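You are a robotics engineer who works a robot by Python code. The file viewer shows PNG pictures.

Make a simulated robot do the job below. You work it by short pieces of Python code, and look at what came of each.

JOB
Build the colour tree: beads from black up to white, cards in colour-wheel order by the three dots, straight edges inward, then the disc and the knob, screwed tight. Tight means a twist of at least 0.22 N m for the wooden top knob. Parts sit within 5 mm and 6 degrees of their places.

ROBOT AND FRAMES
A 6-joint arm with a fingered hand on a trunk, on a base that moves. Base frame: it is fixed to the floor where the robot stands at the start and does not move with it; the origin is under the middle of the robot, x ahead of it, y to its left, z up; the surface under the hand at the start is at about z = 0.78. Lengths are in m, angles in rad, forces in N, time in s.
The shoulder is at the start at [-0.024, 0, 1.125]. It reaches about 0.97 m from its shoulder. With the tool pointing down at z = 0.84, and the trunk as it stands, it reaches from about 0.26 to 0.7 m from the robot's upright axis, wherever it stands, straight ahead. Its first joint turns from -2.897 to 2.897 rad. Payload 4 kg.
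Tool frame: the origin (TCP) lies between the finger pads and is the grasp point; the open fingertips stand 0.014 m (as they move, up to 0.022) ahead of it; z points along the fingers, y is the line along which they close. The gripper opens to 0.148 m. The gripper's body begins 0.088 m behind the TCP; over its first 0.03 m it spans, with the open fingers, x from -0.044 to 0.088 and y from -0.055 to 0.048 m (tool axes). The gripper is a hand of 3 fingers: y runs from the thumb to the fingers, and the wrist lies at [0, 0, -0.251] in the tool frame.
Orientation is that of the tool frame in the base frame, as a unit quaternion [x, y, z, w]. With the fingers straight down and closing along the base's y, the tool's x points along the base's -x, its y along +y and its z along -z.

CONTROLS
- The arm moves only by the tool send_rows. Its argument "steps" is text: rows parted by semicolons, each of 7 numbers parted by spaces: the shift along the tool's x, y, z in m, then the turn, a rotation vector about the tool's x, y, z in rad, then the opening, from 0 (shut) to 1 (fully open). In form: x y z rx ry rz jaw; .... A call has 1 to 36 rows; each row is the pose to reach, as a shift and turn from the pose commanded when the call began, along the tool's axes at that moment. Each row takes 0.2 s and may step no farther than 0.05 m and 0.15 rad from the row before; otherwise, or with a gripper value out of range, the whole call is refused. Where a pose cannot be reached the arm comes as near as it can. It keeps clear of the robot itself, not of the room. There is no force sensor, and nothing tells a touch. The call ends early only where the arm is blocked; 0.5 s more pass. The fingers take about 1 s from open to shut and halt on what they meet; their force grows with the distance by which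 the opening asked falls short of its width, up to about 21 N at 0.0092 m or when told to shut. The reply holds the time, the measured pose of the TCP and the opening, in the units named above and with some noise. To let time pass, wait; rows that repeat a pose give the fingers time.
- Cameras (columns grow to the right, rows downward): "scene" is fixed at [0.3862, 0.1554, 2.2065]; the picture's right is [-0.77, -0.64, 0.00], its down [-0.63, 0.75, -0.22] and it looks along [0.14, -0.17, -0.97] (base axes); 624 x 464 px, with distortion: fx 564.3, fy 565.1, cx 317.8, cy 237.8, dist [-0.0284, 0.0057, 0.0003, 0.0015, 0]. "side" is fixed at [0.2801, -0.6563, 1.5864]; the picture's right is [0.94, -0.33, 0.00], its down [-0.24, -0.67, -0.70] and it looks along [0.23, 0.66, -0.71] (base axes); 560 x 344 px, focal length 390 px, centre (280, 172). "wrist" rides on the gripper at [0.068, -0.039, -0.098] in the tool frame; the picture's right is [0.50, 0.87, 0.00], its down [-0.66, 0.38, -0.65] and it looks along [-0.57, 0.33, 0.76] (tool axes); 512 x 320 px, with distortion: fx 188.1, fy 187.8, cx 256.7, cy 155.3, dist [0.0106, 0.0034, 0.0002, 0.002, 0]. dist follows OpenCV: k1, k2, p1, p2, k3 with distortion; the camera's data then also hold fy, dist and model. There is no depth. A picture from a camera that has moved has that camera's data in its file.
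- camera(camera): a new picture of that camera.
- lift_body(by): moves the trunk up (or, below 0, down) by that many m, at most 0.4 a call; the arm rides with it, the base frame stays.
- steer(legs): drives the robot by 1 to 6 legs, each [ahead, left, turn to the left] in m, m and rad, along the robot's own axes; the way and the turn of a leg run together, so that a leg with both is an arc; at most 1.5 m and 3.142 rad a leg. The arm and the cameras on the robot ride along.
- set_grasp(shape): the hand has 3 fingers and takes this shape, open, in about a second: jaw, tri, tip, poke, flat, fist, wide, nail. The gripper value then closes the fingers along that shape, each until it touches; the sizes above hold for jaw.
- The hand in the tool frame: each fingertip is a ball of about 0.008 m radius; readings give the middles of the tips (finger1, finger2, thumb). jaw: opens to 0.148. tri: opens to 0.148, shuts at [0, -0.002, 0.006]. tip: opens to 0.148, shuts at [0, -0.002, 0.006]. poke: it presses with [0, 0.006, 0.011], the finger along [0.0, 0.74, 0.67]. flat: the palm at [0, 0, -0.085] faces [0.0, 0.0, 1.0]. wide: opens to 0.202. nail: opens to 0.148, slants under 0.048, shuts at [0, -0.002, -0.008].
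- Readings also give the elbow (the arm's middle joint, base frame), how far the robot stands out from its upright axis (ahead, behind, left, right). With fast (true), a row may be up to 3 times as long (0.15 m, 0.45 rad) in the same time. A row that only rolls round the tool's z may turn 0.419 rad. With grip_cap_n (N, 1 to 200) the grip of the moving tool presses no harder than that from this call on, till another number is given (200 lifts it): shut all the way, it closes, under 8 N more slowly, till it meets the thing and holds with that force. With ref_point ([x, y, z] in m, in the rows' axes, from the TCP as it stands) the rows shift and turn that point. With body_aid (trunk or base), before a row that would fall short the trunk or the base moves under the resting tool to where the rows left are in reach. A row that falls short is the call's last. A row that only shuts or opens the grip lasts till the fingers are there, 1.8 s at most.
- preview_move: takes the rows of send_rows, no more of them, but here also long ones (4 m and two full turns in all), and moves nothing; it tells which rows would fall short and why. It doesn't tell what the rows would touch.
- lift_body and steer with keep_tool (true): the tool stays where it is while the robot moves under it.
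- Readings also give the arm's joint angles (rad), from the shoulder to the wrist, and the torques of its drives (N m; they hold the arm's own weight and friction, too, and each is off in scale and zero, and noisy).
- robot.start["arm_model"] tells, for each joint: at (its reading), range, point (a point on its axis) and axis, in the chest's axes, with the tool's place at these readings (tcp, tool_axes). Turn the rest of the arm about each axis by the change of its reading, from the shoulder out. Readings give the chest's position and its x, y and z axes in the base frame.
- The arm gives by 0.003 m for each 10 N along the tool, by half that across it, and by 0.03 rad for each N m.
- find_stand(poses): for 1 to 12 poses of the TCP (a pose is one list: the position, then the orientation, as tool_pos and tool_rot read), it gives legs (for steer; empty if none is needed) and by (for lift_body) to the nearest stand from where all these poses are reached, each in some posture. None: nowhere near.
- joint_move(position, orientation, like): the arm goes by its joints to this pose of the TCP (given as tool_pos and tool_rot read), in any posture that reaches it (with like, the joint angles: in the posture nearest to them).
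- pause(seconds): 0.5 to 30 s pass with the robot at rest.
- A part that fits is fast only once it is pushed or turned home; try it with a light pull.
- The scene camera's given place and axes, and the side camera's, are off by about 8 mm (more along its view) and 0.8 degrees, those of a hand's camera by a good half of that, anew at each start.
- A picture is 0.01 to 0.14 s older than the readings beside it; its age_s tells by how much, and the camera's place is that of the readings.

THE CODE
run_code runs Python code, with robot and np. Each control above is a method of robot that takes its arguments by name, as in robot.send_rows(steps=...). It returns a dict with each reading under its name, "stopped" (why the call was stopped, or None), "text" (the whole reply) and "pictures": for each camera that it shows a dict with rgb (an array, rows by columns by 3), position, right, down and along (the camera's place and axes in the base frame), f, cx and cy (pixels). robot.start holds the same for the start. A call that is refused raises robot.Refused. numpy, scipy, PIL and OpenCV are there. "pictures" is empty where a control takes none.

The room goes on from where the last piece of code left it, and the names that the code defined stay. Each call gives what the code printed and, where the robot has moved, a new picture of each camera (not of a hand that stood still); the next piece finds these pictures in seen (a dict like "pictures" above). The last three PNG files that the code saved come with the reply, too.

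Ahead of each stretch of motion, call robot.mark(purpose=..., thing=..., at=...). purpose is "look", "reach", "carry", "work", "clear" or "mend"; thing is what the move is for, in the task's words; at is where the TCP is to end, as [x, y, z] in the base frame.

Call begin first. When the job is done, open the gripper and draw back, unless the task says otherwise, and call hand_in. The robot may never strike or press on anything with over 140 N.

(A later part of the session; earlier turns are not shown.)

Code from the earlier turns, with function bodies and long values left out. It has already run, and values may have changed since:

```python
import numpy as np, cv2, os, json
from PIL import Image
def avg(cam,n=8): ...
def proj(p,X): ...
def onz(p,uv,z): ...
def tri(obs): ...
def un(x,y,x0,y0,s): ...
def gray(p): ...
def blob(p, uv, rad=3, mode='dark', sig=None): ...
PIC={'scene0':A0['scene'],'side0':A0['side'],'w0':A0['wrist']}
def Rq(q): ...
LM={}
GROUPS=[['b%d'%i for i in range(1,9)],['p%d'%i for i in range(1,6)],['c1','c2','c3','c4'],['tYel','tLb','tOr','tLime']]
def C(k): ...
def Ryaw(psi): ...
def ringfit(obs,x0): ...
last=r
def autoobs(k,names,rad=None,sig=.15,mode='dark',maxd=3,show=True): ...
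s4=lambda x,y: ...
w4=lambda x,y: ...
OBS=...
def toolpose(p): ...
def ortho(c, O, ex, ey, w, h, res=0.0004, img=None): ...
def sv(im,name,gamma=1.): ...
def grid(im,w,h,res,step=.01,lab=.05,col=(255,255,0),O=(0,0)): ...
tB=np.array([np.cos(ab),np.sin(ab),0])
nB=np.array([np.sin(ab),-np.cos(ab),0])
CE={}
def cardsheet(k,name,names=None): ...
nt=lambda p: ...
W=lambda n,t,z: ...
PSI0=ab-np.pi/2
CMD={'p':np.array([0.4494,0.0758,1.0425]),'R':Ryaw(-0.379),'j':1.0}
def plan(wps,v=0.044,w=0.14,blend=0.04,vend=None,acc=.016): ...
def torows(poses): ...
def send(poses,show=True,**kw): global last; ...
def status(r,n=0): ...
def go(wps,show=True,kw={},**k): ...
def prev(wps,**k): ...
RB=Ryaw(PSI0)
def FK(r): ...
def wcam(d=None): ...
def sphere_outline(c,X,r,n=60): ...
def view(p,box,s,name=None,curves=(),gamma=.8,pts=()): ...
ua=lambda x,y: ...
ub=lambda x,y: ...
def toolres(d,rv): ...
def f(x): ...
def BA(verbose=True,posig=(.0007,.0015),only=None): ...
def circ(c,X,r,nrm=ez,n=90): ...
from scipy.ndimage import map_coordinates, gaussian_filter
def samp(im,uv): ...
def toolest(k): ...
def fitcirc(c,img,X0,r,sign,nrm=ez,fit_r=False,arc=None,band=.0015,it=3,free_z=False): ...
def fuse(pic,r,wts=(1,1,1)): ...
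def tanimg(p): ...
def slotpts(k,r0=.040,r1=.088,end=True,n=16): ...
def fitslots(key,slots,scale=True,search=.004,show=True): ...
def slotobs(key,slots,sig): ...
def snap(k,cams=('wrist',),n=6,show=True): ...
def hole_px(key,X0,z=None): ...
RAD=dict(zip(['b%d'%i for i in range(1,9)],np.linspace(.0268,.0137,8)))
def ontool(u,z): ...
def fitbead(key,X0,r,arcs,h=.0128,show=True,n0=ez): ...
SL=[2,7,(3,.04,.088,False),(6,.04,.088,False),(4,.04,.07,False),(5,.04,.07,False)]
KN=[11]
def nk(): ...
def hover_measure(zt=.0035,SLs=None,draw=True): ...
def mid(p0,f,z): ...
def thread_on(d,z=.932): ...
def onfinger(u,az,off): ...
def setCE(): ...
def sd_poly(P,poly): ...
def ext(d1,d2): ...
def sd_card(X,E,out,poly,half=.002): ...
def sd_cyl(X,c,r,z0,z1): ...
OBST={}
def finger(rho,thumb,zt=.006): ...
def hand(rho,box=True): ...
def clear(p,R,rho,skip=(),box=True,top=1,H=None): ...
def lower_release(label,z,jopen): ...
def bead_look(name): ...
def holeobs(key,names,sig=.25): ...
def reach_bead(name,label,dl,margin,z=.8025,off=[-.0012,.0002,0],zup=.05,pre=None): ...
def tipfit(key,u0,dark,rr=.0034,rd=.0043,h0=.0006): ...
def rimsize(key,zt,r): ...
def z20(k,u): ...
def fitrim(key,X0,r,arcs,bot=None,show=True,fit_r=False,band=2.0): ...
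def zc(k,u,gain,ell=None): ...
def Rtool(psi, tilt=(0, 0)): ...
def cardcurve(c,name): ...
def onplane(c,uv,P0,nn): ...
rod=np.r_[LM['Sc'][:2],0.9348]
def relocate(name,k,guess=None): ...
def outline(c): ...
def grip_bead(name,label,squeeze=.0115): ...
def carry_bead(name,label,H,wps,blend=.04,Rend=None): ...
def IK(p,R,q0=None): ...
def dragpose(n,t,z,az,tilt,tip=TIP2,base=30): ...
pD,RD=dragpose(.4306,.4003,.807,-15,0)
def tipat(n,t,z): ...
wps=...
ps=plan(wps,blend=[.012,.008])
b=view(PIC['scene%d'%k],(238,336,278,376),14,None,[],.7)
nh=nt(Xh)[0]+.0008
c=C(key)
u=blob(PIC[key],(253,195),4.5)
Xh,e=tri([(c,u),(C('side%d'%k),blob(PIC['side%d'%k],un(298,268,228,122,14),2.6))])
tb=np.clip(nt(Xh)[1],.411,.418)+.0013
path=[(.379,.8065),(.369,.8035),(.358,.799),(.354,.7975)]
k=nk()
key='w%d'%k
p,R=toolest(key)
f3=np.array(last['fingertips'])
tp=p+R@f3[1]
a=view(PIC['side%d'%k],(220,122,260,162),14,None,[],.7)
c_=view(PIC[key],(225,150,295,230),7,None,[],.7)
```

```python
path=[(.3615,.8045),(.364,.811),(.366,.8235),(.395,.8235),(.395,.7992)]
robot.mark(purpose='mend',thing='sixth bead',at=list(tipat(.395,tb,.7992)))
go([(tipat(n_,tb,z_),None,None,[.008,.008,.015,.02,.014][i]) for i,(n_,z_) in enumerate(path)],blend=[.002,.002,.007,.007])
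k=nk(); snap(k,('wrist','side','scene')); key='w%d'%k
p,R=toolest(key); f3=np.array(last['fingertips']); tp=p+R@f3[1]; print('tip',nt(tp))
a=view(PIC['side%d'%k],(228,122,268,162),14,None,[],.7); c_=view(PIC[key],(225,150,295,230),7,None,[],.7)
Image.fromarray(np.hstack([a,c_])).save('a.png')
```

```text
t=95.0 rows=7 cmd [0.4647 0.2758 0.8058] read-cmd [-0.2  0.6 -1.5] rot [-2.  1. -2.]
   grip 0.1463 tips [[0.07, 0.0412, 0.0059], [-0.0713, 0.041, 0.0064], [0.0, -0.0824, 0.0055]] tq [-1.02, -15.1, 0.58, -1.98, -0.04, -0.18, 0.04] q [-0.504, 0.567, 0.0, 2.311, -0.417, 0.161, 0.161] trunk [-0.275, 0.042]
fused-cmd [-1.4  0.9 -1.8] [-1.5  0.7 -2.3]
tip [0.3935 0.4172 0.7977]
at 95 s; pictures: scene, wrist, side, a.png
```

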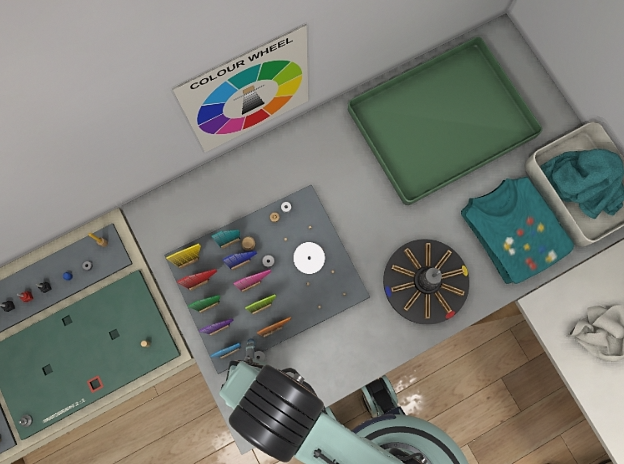

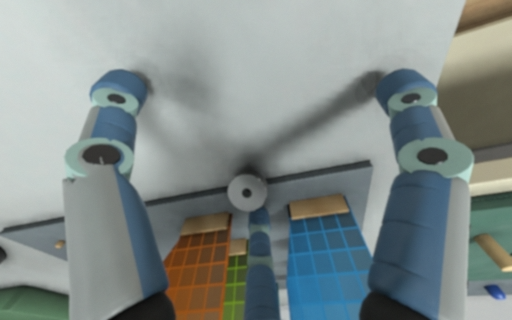

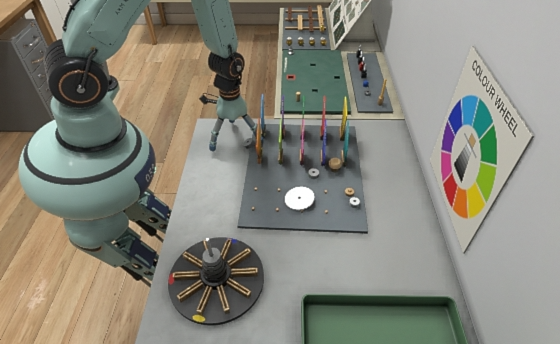

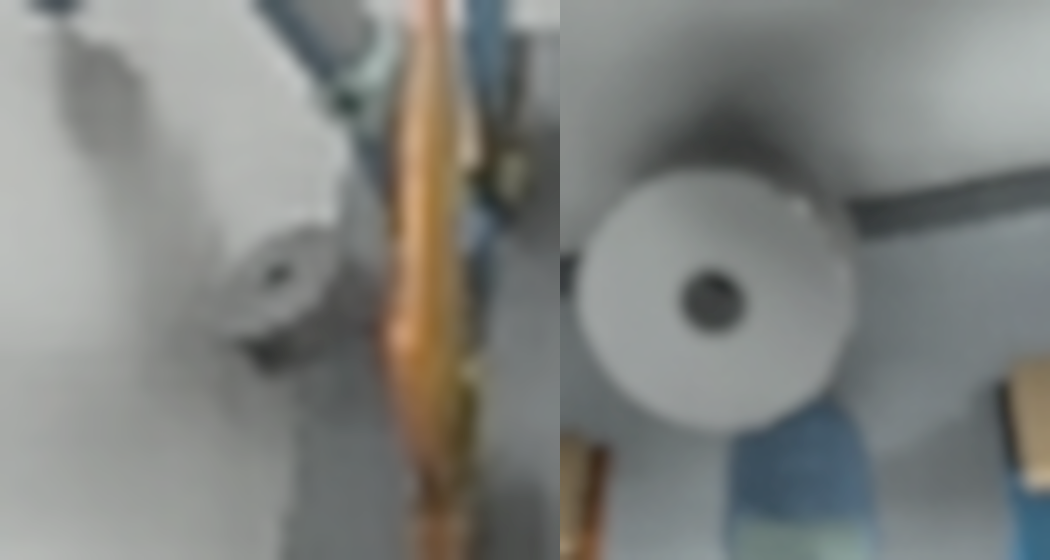

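```python
c=C(key); u=blob(PIC[key],(246.6,192.6),5); Xh,e=tri([(c,u),(C('side%d'%k),blob(PIC['side%d'%k],un(277,274,228,122,14),2.6)),(C('scene%d'%k),blob(PIC['scene%d'%k],(258,357),2.8))]); print(nt(Xh),e)
tb=np.clip(nt(Xh)[1],.411,.419)+.0002; nh=nt(Xh)[0]
tq0=np.array(last['joint torques'])
path=[(nh+.031,.8055),(nh+.024,.8055),(nh+.016,.8035)]
robot.mark(purpose='work',thing='sixth bead',at=list(tipat(nh+.016,tb,.8035)))
go([(tipat(n_,tb,z_),None,None,.006) for i,(n_,z_) in enumerate(path)],blend=.003); print('dT',np.array(last['joint torques'])-tq0)
def looktip():
    global k,key
    k=nk(); snap(k,('wrist','side','scene')); key='w%d'%k
    p,R=toolest(key); f3=np.array(last['fingertips']); tp=p+R@f3[1]; print('tip',nt(tp))
    a=view(PIC['side%d'%k],(222,122,262,162),14,None,[],.7); c_=view(PIC[key],(225,155,295,235),7,None,[],.7); b=view(PIC['scene%d'%k],(240,340,280,380),14,None,[],.7)
    Image.fromarray(np.hstack([a,c_,b])).save('a.png')
looktip()
```

```text
[0.3575 0.4167 0.798 ] [array([0.3, 0.2]), array([-0.2,  0.1]), array([-0. , -0.1])]
t=96.3 rows=5 cmd [0.4446 0.2835 0.8101] read-cmd [ 0.4 -0.5 -1. ] rot [-1. -2. -2.]
   grip 0.1463 tips [[0.07, 0.0412, 0.0059], [-0.0713, 0.041, 0.0064], [0.0, -0.0824, 0.0055]] tq [-0.97, -14.01, 0.69, -1.97, 0.13, -0.17, -0.04] q [-0.531, 0.539, 0.0, 2.37, -0.539, 0.134, 0.311] trunk [-0.275, 0.042]
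dT [ 0.05  1.09  0.11  0.01  0.17  0.01 -0.08]
fused-cmd [ 0.2 -0.3 -0.4] [-1.1 -2.6 -2. ]
tip [0.3739 0.4158 0.8035]
at 96 s; pictures: scene, wrist, side, a.png
```

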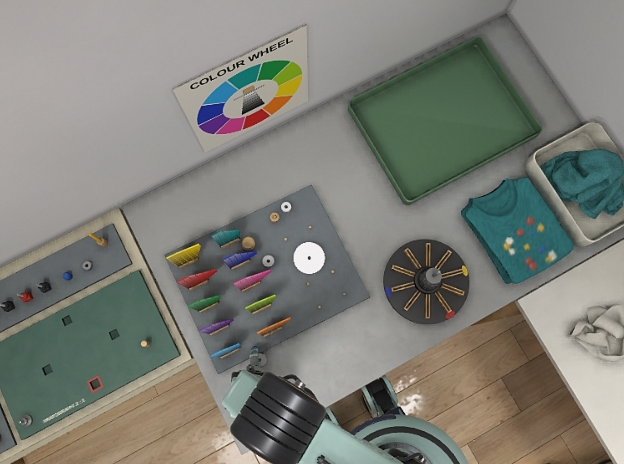

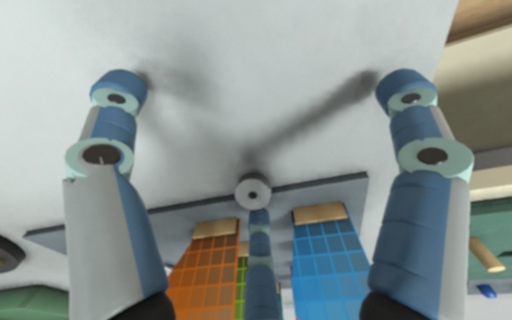

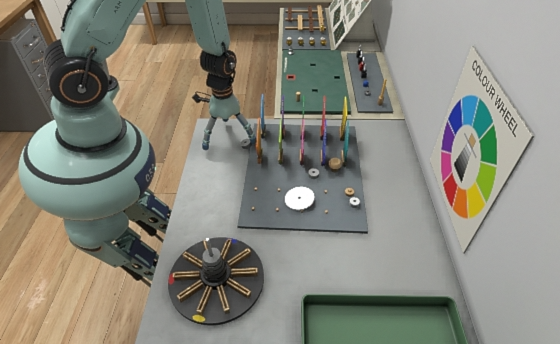

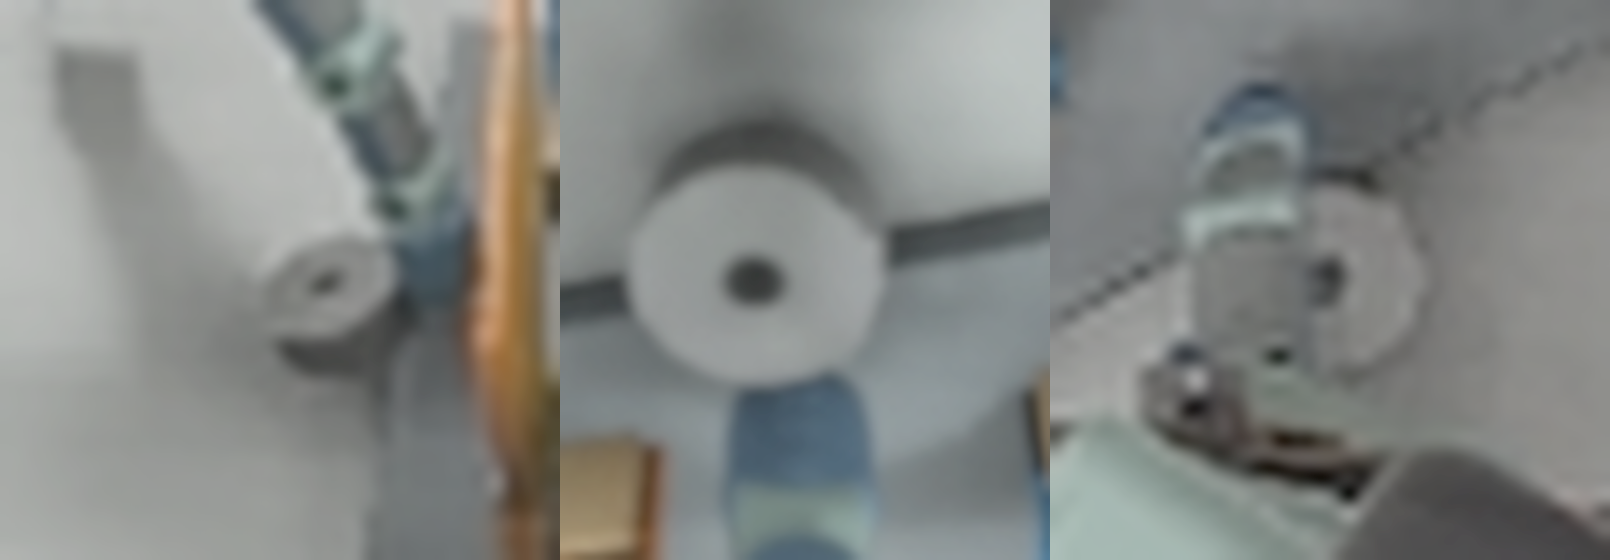

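```python
path=[(.366,.8015),(.360,.799),(.3555,.7965)]
robot.mark(purpose='work',thing='sixth bead',at=list(tipat(.3555,tb,.7965)))
go([(tipat(n_,tb,z_),None,None,.006) for i,(n_,z_) in enumerate(path)],blend=.003); print('dT',np.array(last['joint torques'])-tq0)
looktip()
c=C(key); g=gaussian_filter(gray(PIC[key]),1.5); sub=g[175:205,235:275]; j_,i_=np.unravel_index(sub[8:-3,5:-5].argmin(),sub[8:-3,5:-5].shape); u=blob(PIC[key],(240+i_,183+j_),4.5); print(u,nt(onz(c,u,.7942)[0]))
```

```text
t=97.6 rows=4 cmd [0.4281 0.2907 0.8031] read-cmd [1.6 1.  1.2] rot [-5. -7. -2.]
   grip 0.1467 tips [[0.07, 0.0412, 0.0059], [-0.0732, 0.0416, 0.0045], [0.0, -0.0824, 0.0055]] tq [-1.01, -13.22, 0.69, -1.25, 0.17, -0.11, 0.0] q [-0.562, 0.548, 0.0, 2.412, -0.859, 0.099, 0.663] trunk [-0.275, 0.042]
dT [ 0.01  1.88  0.11  0.73  0.21  0.07 -0.04]
fused-cmd [1.  0.6 1.2] [-3.2 -4.7 -1.8]
tip [0.358  0.416  0.8002]
[253.6809 182.0272] [0.3134 0.4244 0.7942]
at 98 s; pictures: scene, wrist, side, a.png
```

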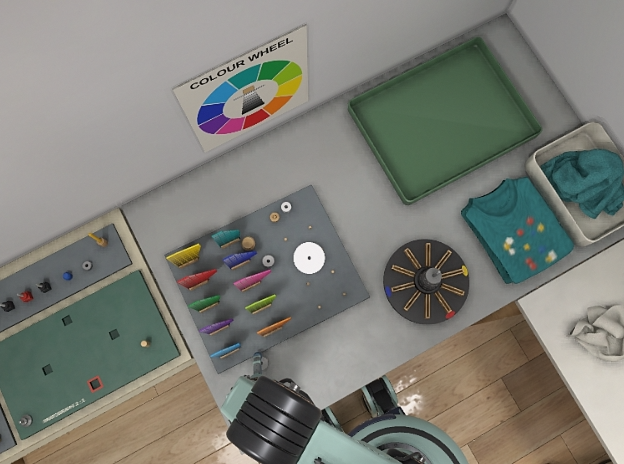

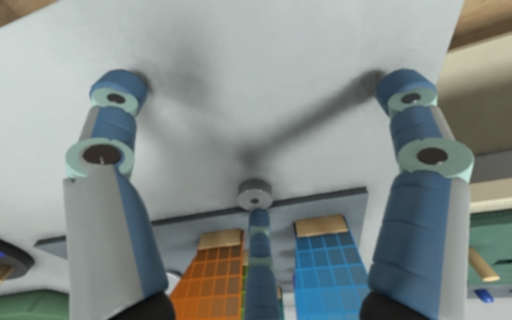

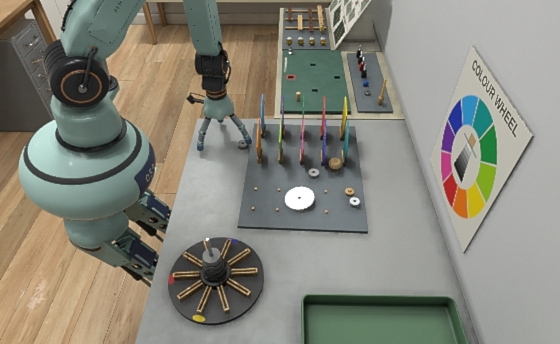

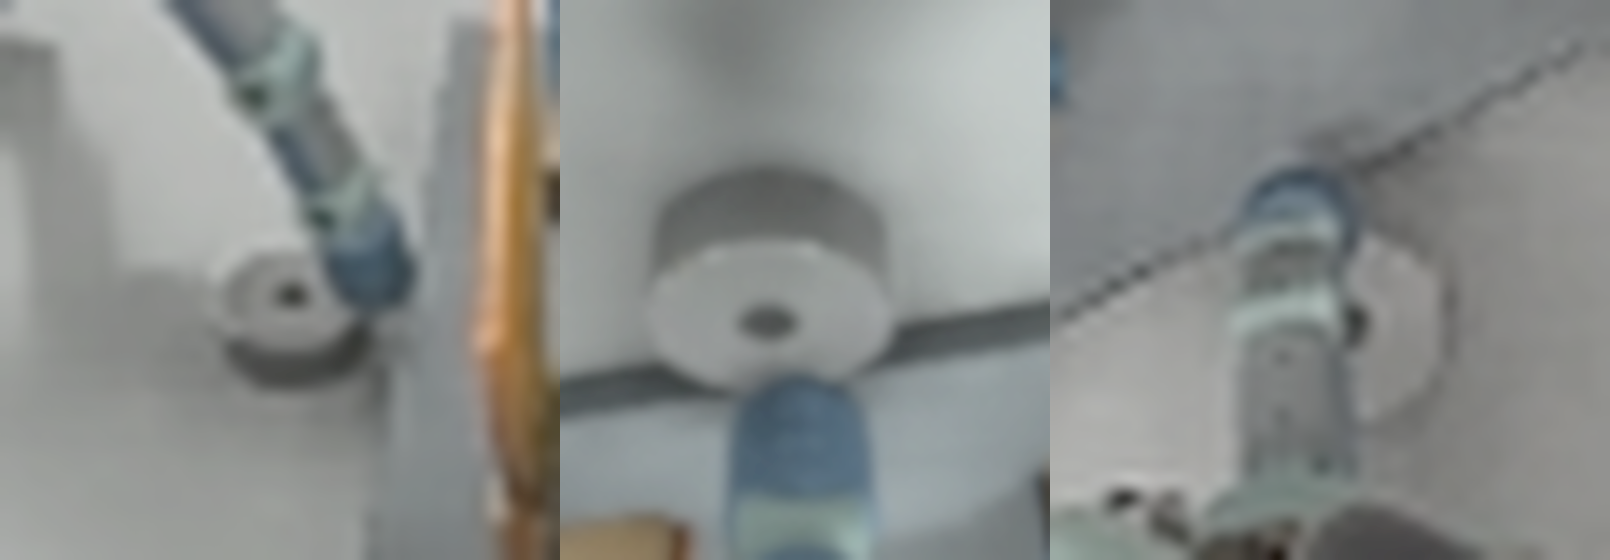

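```python
u=blob(PIC[key],(254.8,201),4); us=blob(PIC['side%d'%k],un(291,294,222,122,14),2.4)
Xh,e=tri([(C(key),u),(C('side%d'%k),us)]); print(nt(Xh),e, nt(onz(C(key),u,.7942)[0]))
OBS[:]=[(k_,'b6old' if l=='b6' else l,u_,s) for k_,l,u_,s in OBS]; LM['b6old']=LM['b6'].copy(); GROUPS[0][GROUPS[0].index('b6')]='b6old'
LM['b6']=Xh.copy()
OBST['board']=lambda X:ext(np.maximum(np.abs(X@nB-.5305)-.167,np.abs(X@tB-.315)-.21),X[:,2]-.7875)
for c_ in CE: CE[c_]=CE[c_]-.0018*tB
for dl in(-100,-90,-80,20,30,40):
  for off in(0,.003):
    R=Ryaw(PSI0+np.radians(dl)); p=np.r_[Xh[:2],Xh[2]+.004]-off*nB
    print(dl,off,clear(p,R,.033,['b6'],top=2),clear(p,R,.033,['b6'],box=False))
```

```text
[0.3421 0.4169 0.7919] [array([-0.1, -0.1]), array([ 0., -0.])] [0.3391 0.4179 0.7942]
-100 0 [(-7.0, 'board', 'F1'), (0.9, 'lblue', 'palm')] [(-7.0, 'board', 'F1')]
-100 0.003 [(-5.5, 'board', 'F1'), (3.9, 'lblue', 'palm')] [(-5.5, 'board', 'F1')]
-90 0 [(-4.0, 'board', 'F1'), (7.8, 'lblue', 'palm')] [(-4.0, 'board', 'F1')]
-90 0.003 [(-1.2, 'board', 'F1'), (10.8, 'lblue', 'palm')] [(-1.2, 'board', 'F1')]
-80 0 [(-7.0, 'board', 'F2'), (2.0, 'orange', 'palm')] [(-7.0, 'board', 'F2')]
-80 0.003 [(-5.5, 'board', 'F2'), (5.0, 'orange', 'palm')] [(-5.5, 'board', 'F2')]
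20 0 [(-7.0, 'board', 'F2'), (1.5, 'orange', 'palm')] [(-7.0, 'board', 'F2')]
20 0.003 [(-5.5, 'board', 'F2'), (2.6, 'orange', 'palm')] [(-5.5, 'board', 'F2')]
30 0 [(-4.0, 'board', 'F2'), (8.4, 'orange', 'palm')] [(-4.0, 'board', 'F2')]
30 0.003 [(-1.2, 'board', 'T'), (9.3, 'orange', 'palm')] [(-1.2, 'board', 'T')]
40 0 [(-7.0, 'board', 'T'), (9.7, 'orange', 'T')] [(-7.0, 'board', 'T')]
40 0.003 [(-5.5, 'board', 'T'), (12.7, 'orange', 'T')] [(-5.5, 'board', 'T')]
at 98 s; pictures: none, as the robot has not moved
```

```python
LM['b6']=W(.340,.4175,.7945)
R6_=Ryaw(PSI0+np.radians(30)); jo=.049/.148; g6=W(.3355,.4175,.7995)+[.0008,0,0]; p0=CMD['p'].copy()
robot.mark(purpose='reach',thing='sixth bead',at=list(g6))
wps=[(p0+.002*nB+[0,0,.025],None,.95,.02),(g6-.02*nB+[0,0,.035],Ryaw(PSI0+np.radians(12)),jo),(g6+[0,0,.03],R6_,jo),(g6+[0,0,.016],R6_,jo,.012)]
ps=plan(wps,blend=[.012,.01,.008]); print([clear(p,R,j*.074+.009,['b6'])[0][0] for p,R,j in ps]); prev(wps,blend=[.012,.01,.008])
send(ps)
key,X,p=bead_look('b6'); print(nt(X),nt(p))
```

```text
[16.7, 26.4, 26.9, 27.8, 27.8, 26.8, 25.0, 25.2, 26.7, 24.0, 12.9, 11.4, 11.7, 11.6]
every row is in reach
t=100.9 rows=14 cmd [0.4752 0.2486 0.8155] read-cmd [-0.5 -2.   0.6] rot [ 4.  2. -2.]
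   grip 0.0487 tips [[0.0271, 0.0149, 0.0063], [-0.0274, 0.0163, 0.0066], [-0.0004, -0.0321, 0.0064]] tq [-0.69, -14.84, 0.57, -2.43, -0.04, -0.18, 0.04] q [-0.419, 0.538, 0.0, 2.288, -0.255, 0.202, -1.393] trunk [-0.275, 0.042]
fused-cmd [-0.4 -2.  -0.3] [ 3.3  2.3 -3.5]
bead - hand (world mm) [  1.42  -1.58 -20.73] r 0.0038682228088841725  bead-LM [-2.34 -1.82  0.  ]
[0.3386 0.4149 0.7945] [0.3366 0.4158 0.8152]
at 101 s; pictures: scene, wrist, side
```

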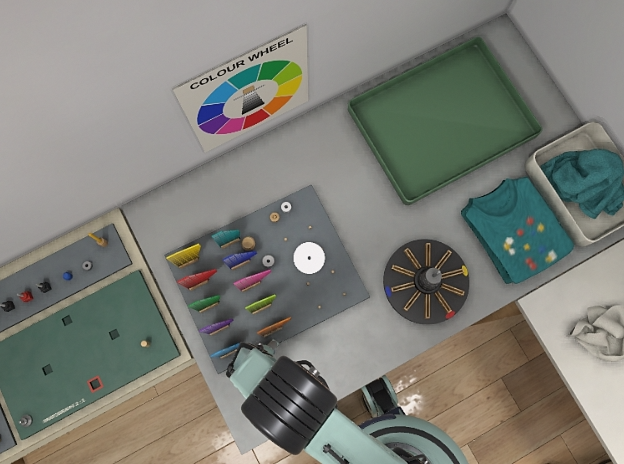

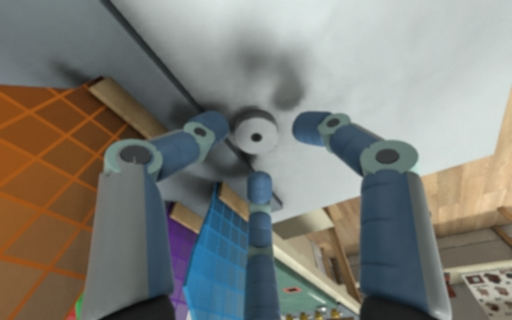

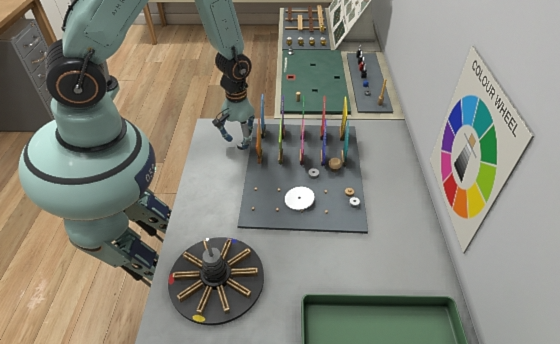

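```python
c=C(key); kk=KN[0]; snap(kk,('side','scene'))
u,_=hole_px(key,X); us=blob(PIC['side%d'%kk],proj(C('side%d'%kk),W(.3397,.416,.793))[0],2.4)
print('tri',nt(tri([(c,u),(C('side%d'%kk),us)])[0]))
LM['b6']=onz(c,u,.7932)[0]
tq0=np.array(last['joint torques'])
tg=CMD['p']-.001*nB+.0003*tB; tg[2]=.7978
go([(tg,None,None,.01)]); dT=np.array(last['joint torques'])-tq0; print(dT)
assert dT[1]<1.6
H=grip_bead('b6','sixth bead')
view(PIC['w%d'%KN[0]],(190,95,330,215),6,'a.png',[],.7)
```

```text
tri [0.3428 0.4218 0.7853]
t=101.7 rows=2 cmd [0.4744 0.2492 0.7978] read-cmd [-0.4 -0.6  0.6] rot [ 4.  2. -4.]
   grip 0.0488 tips [[0.0271, 0.0149, 0.0063], [-0.0274, 0.0163, 0.0066], [-0.0004, -0.0321, 0.0064]] tq [-1.14, -14.72, 0.64, -2.08, -0.03, -0.19, 0.02] q [-0.421, 0.588, 0.0, 2.281, -0.325, 0.161, -1.319] trunk [-0.275, 0.042]
[-0.45  0.12  0.07  0.35  0.01 -0.01 -0.02]
t=102.8 rows=1 cmd [0.4744 0.2492 0.7978] read-cmd [-0.5 -0.5  0.7] rot [ 4.  2. -4.]
   grip 0.0319 tips [[0.0186, 0.011, 0.0042], [-0.0193, 0.0115, 0.0053], [-0.0004, -0.0201, 0.0053]] tq [-0.6, -14.92, 0.64, -2.27, 0.02, -0.11, 0.01] q [-0.421, 0.588, 0.0, 2.281, -0.326, 0.161, -1.318] trunk [-0.275, 0.042]
w47 gripped: hole px [259.71 153.33] in tool [-1.94  1.51  4.79] dT [ 0.54 -0.2   0.   -0.19  0.05  0.08 -0.01] asked 0.0229
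at 103 s; pictures: scene, wrist, side, a.png
```

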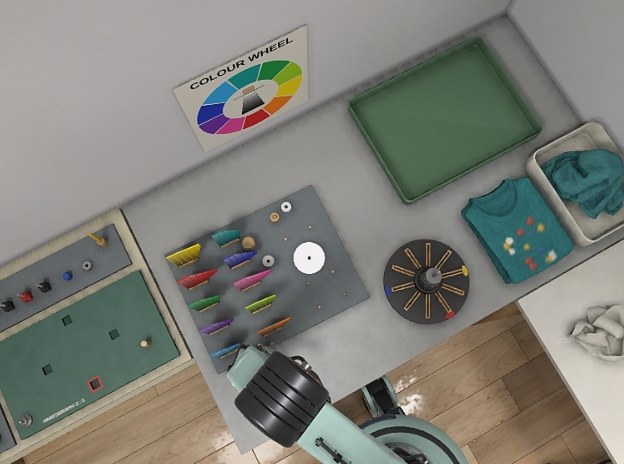

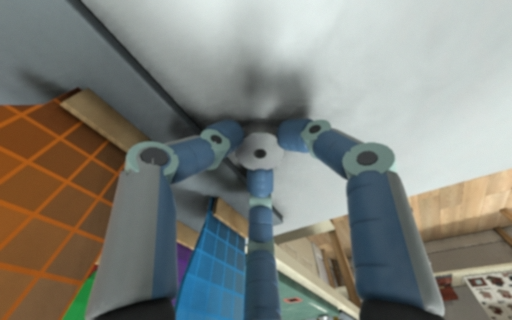

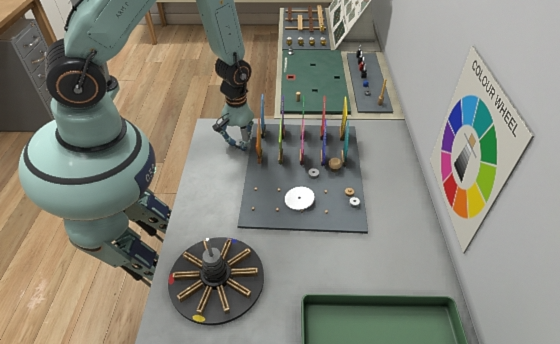

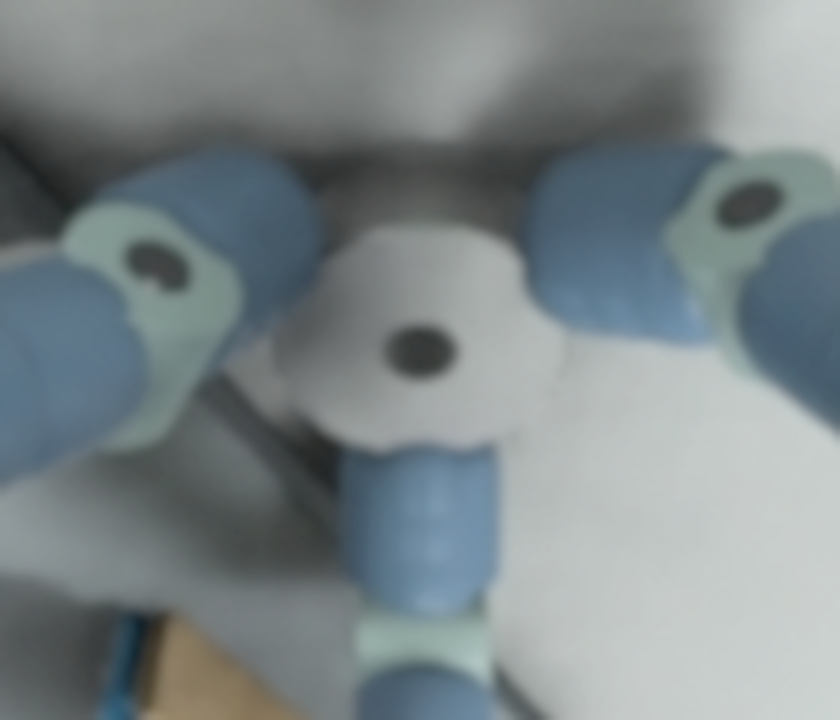

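```python
p0=CMD['p'].copy()
carry_bead('b6','sixth bead',H,[(p0+[0,0,.06]-.004*nB,None,None),(W(.335,.39,.965),None,None),(W(.345,.2,.995),Ryaw(PSI0+.2),None)],blend=[.03,.06,.1,.03])
Hw,Hs=hover_measure(H[2]); key='w%d'%KN[0]
q,cv_,ue=fitrim(key,Hw+rod,RAD['b6'],[(-85,-45,0),(45,85,0),(160,200,-1)])
view(PIC[key],(215,110,305,190),7,'b.png',cv_,.7)
```

```text
clearance (13.3, 'orange', 'palm')
t=107.5 rows=17 cmd [ 0.2945 -0.1758  0.954 ] read-cmd [-1.3 -0.8 -0.5] rot [3. 5. 0.]
   grip 0.0318 tips [[0.0164, 0.01, 0.0046], [-0.0196, 0.0099, 0.0056], [-0.0004, -0.0201, 0.0053]] tq [2.32, -14.68, 0.64, -5.26, 0.0, -0.22, -0.02] q [0.791, 0.353, 0.0, 2.002, 0.141, 0.702, -2.435] trunk [-0.275, 0.042]
fused-cmd [-1.6 -1.  -0.1] [1.8 5.5 0.5]
w48 d(mm) [-0.67  0.73] dphi(deg) 0.13 scale -0.0052 score 47.0
hole px [258.09 154.06] r 4.02 hand [-2.39 -1.59 19.09] | hole-rod wrist [ 0.74 -2.   14.28]  side [-0.36 -2.14 15.57] side px res [ 0.07 -0.25]
w48 centre-rod [ 0.68 -1.09 12.97] tilt deg [2.1 0.3] +- [0.8 1. ] rms 0.3
at 107 s; pictures: scene, wrist, side, a.png, b.png
```

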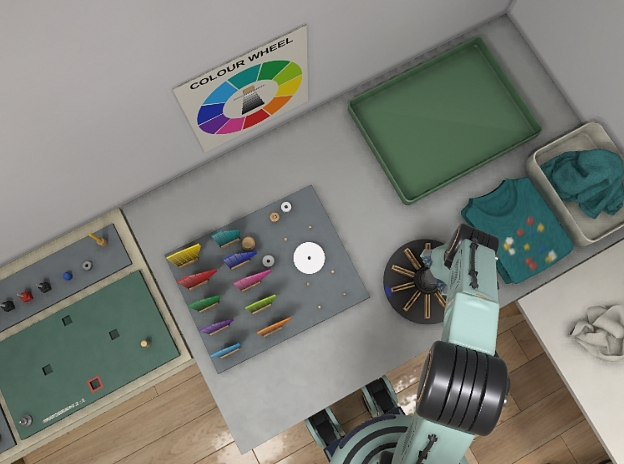

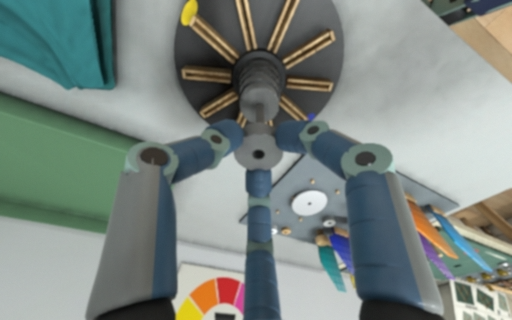

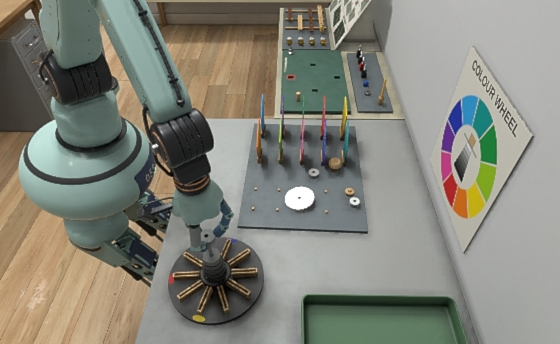

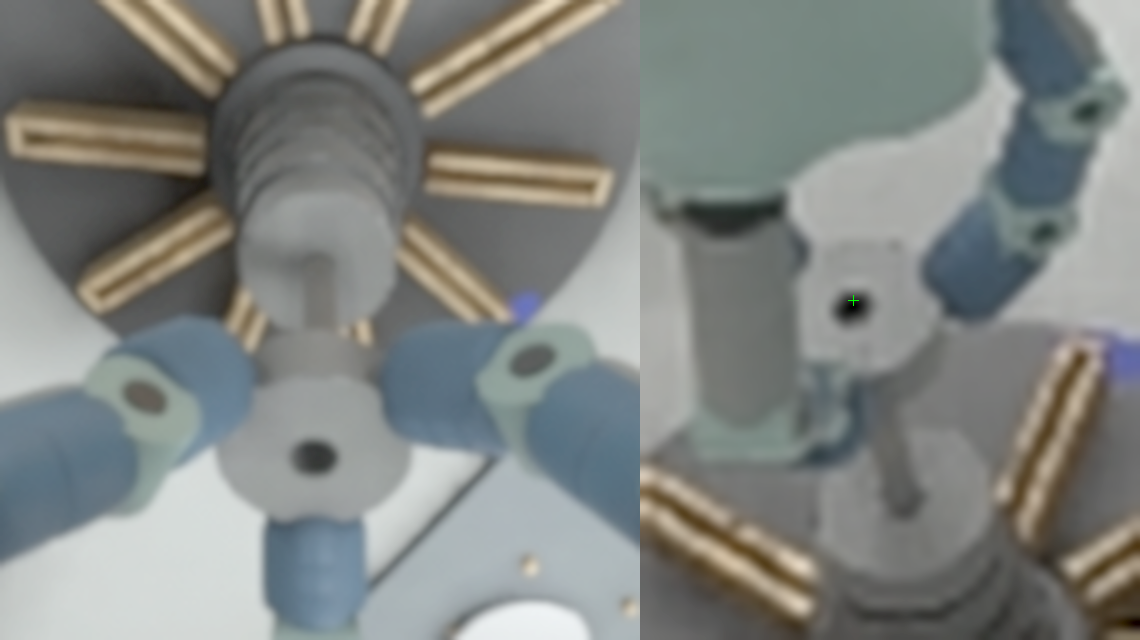

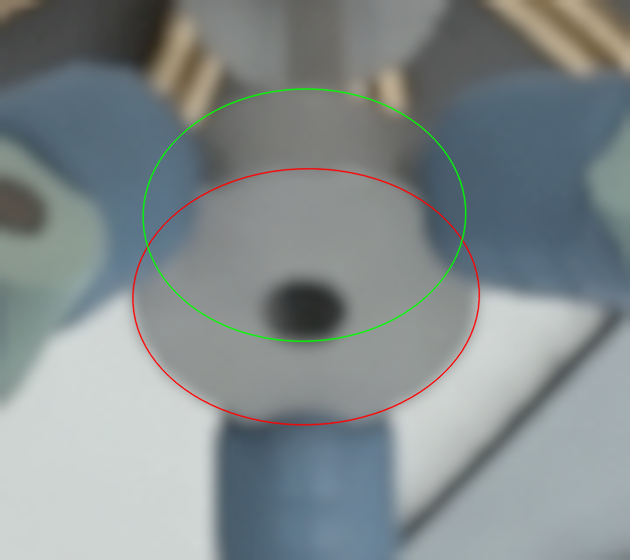

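```python
dz=thread_on([-.0002,.0023],z=.9355); print(dz); key='w%d'%KN[0]
Image.fromarray(np.hstack([zc('w48',(258,155),1.5),zc(key,(258,155),3,(258.1,154.3))])).save('b.png')
```

```text
t=108.5 rows=3 cmd [ 0.2943 -0.1735  0.9355] read-cmd [ 0.1 -0.4  1.7] rot [1. 6. 0.]
   grip 0.0326 tips [[0.0159, 0.0091, 0.0036], [-0.0196, 0.0099, 0.0056], [0.0, -0.022, 0.0045]] tq [1.89, -14.25, 0.64, -5.75, -0.14, -0.31, 0.04] q [0.785, 0.38, 0.0, 2.021, 0.15, 0.651, -2.438] trunk [-0.275, 0.042]
fused-cmd [-0.5 -0.8  1.1] [-0.5  4.  -0.7]
w49 d(mm) [0.55 0.18] dphi(deg) 0.06 scale -0.0001 score 50.6
   hand rel tree [-2.72  1.43] z 0.9366147416149893
0.0011147416149892564
at 108 s; pictures: scene, wrist, side, a.png, b.png
```

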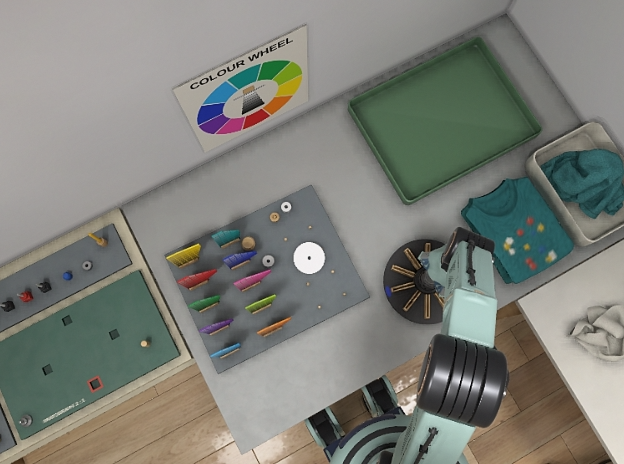

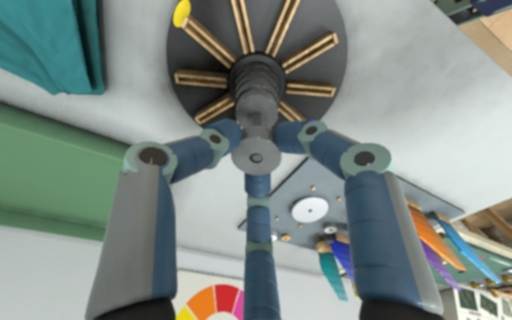

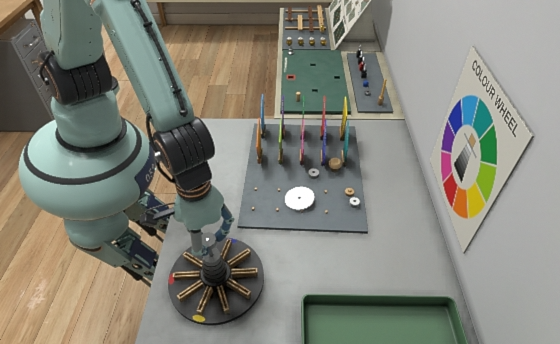

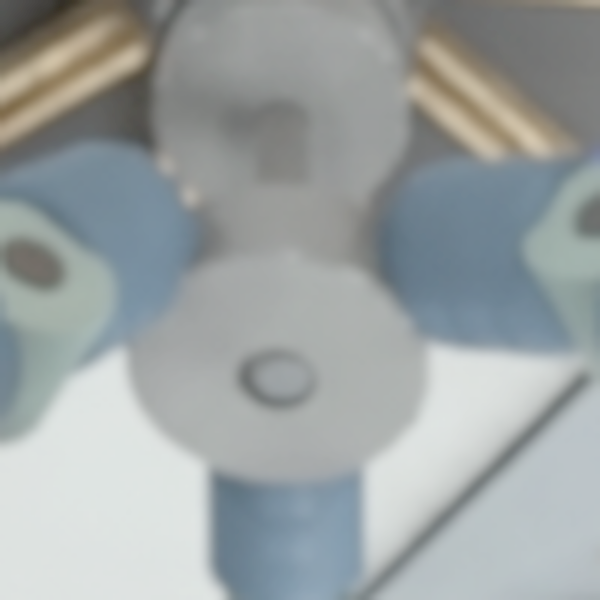

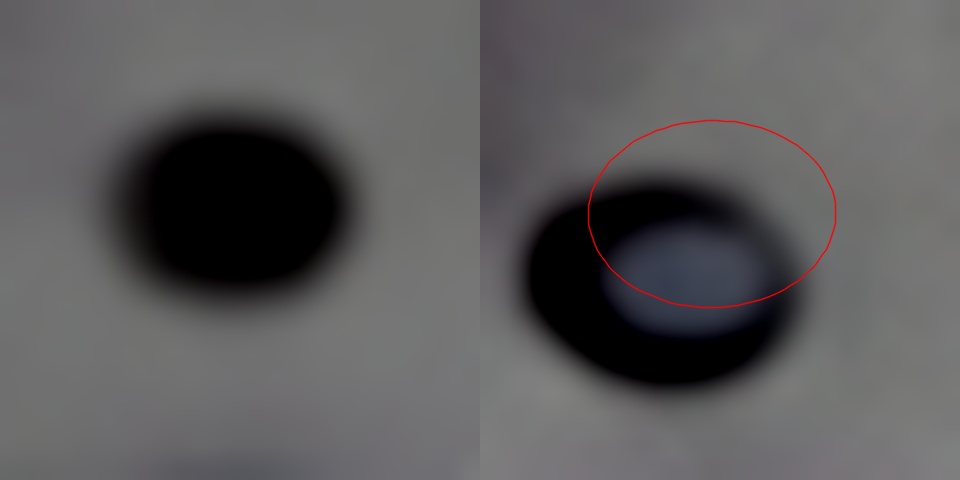

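```python
pp_=avg('wrist',20); PIC[key]['f32']=pp_['f32']; PIC[key]['rgb']=pp_['rgb']
q,cv_,ue=fitrim(key,onz(C(key),(255.8,157.5),.934)[0],RAD['b6'],[(-85,-30,0),(30,85,0),(160,200,-1),(-10,10,0)])
a=view(PIC[key],(215,115,305,190),8,None,cv_,.8)
b=view(PIC[key],(244,146,269,171),24,None,[],1.2)
Image.fromarray(np.hstack([a,b])).save('a.png')
```

```text
w49 centre-rod [ 2.8  -0.5  -1.23] tilt deg [ 0.2 -5.3] +- [0.6 0.9] rms 0.37
at 108 s; pictures: a.png
```

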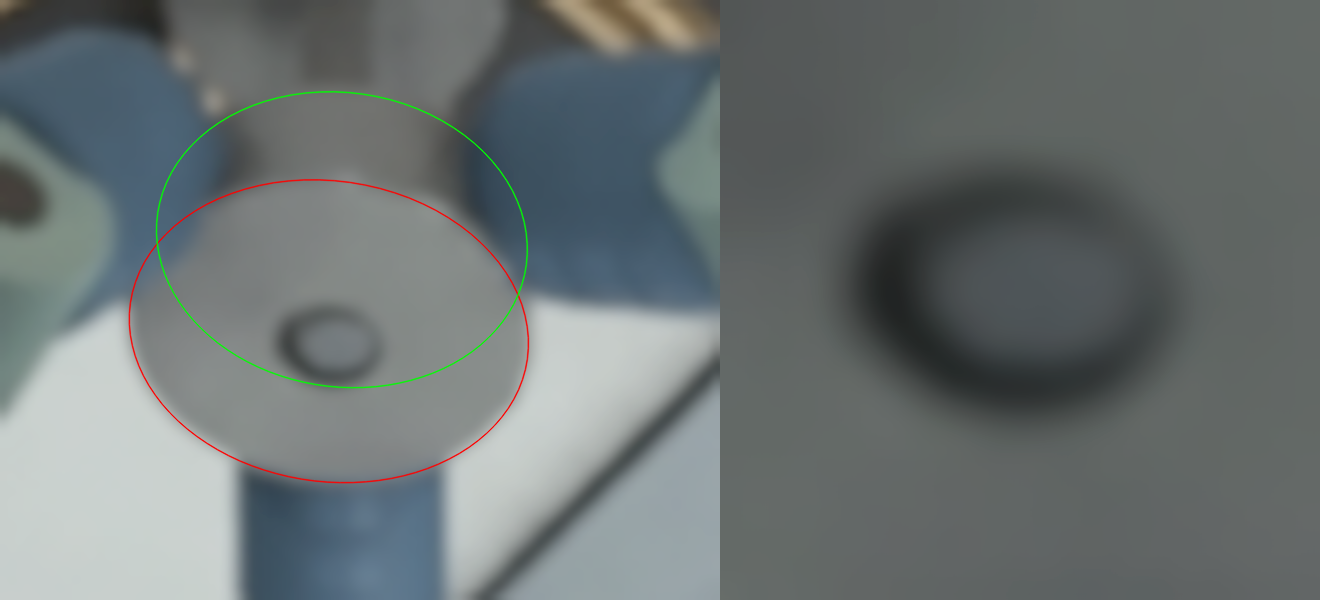

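```python
robot.mark(purpose='mend',thing='sixth bead',at=list(CMD['p']+[-.0006,-.001,-.004]))
p0=CMD['p'].copy(); j=CMD['j']
send([(p0+d,RB,j) for d in([-.0003,-.0005,.0028],[-.0007,-.0011,.0025],[-.0007,-.0011,-.0005],[-.0007,-.0011,-.0035])])
k=nk(); snap(k,('wrist',)); key='w%d'%k
qq,_,_=fitslots(key,SL); pp,R=toolest(key); print('   hand rel tree',((pp[:2]-qq[:2]-rod[:2])*1e3).round(2),'z',pp[2])
Image.fromarray(np.hstack([view(PIC[key],(215,115,305,190),8,None,[],.8),view(PIC[key],(244,146,269,171),24,None,[],1.2)])).save('a.png')
```

```text
t=109.5 rows=4 cmd [ 0.2936 -0.1746  0.932 ] read-cmd [ 0.1 -1.4  2.8] rot [1. 4. 0.]
   grip 0.0323 tips [[0.0156, 0.0097, 0.004], [-0.0196, 0.0113, 0.0048], [0.0001, -0.0208, 0.0044]] tq [3.17, -13.04, 0.6, -4.32, -0.41, -0.48, -0.02] q [0.787, 0.386, 0.0, 2.023, 0.152, 0.646, -2.443] trunk [-0.275, 0.042]
fused-cmd [-0.5 -0.3  2.2] [ 0.1  3.7 -0.4]
w50 d(mm) [0.25 0.42] dphi(deg) 0.04 scale -0.0033 score 48.2
   hand rel tree [-3.14  0.58] z 0.9342007154066994
at 109 s; pictures: scene, wrist, side, a.png
```

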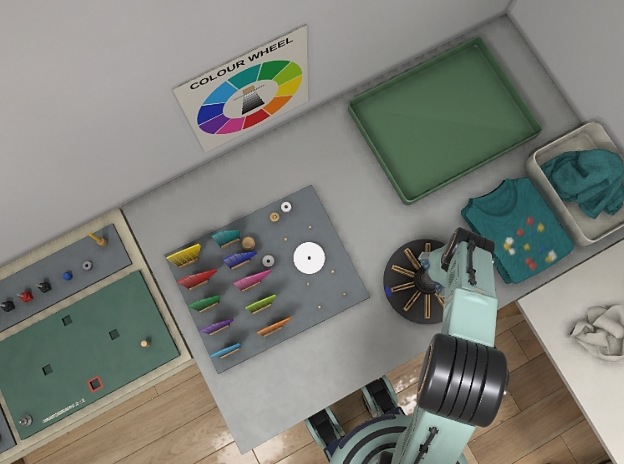

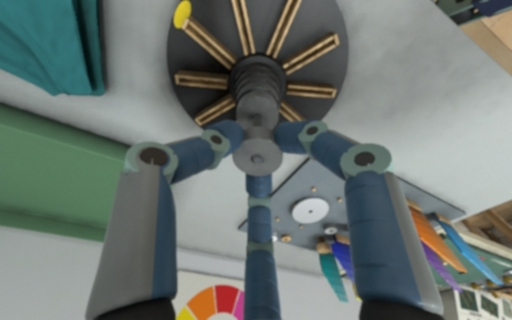

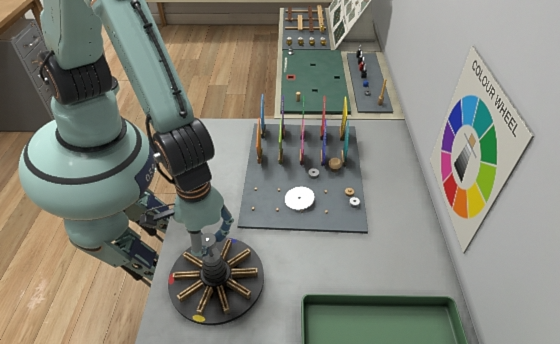

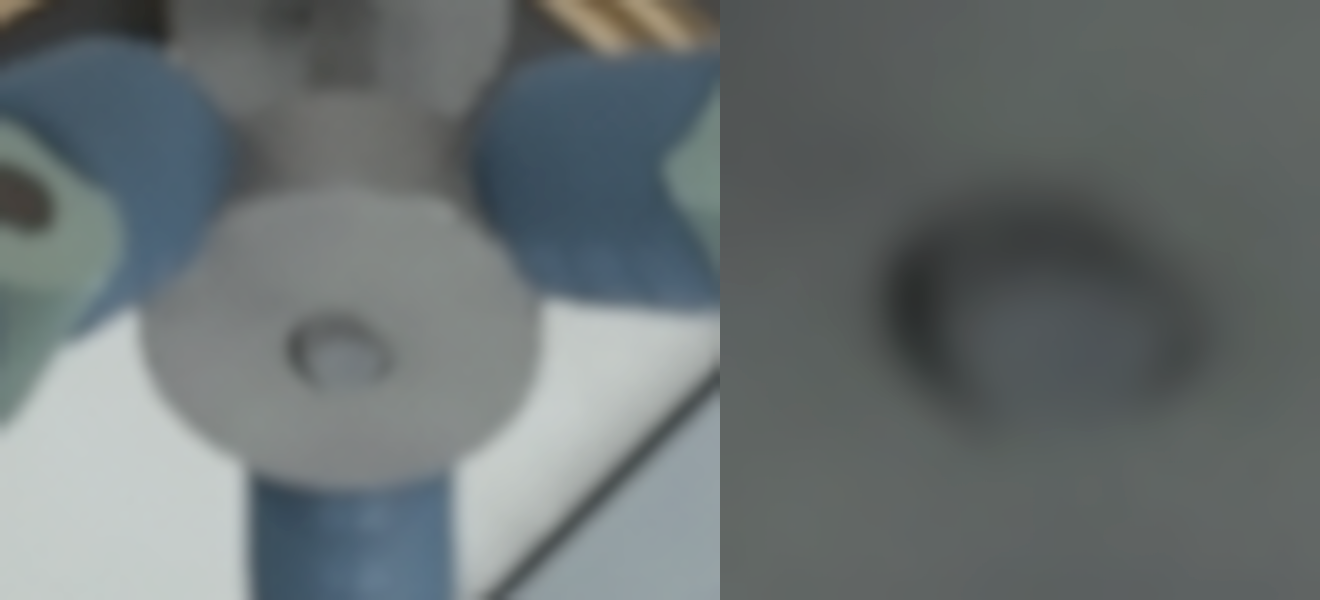

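```python
p0=CMD['p'].copy()
send([(p0+d,RB,j) for d in([.0012,.0005,.0018],[.0015,.0006,.0008],[.0015,.0006,-.002])])
k=nk(); snap(k,('wrist',)); key='w%d'%k
qq,_,_=fitslots(key,SL); pp,R=toolest(key); print('   hand rel tree',((pp[:2]-qq[:2]-rod[:2])*1e3).round(2),'z',pp[2])
Image.fromarray(np.hstack([view(PIC[key],(215,115,305,190),8,None,[],.8),view(PIC[key],(244,146,269,171),24,None,[],1.2)])).save('a.png')
```

```text
t=110.3 rows=3 cmd [ 0.2951 -0.174   0.93  ] read-cmd [-0.7 -0.9  1.4] rot [1. 6. 0.]
   grip 0.0321 tips [[0.017, 0.0093, 0.0042], [-0.0193, 0.0103, 0.0053], [0.0, -0.0226, 0.0052]] tq [1.63, -15.0, 0.65, -5.3, 0.01, -0.41, -0.01] q [0.782, 0.394, 0.0, 2.023, 0.152, 0.639, -2.44] trunk [-0.275, 0.042]
fused-cmd [-0.8 -0.3  0.2] [ 1.2  4.1 -0.1]
w51 d(mm) [0.29 0.82] dphi(deg) 0.06 scale -0.0031 score 48.0
   hand rel tree [-1.96  0.81] z 0.9301717698545549
at 110 s; pictures: scene, wrist, side, a.png
```

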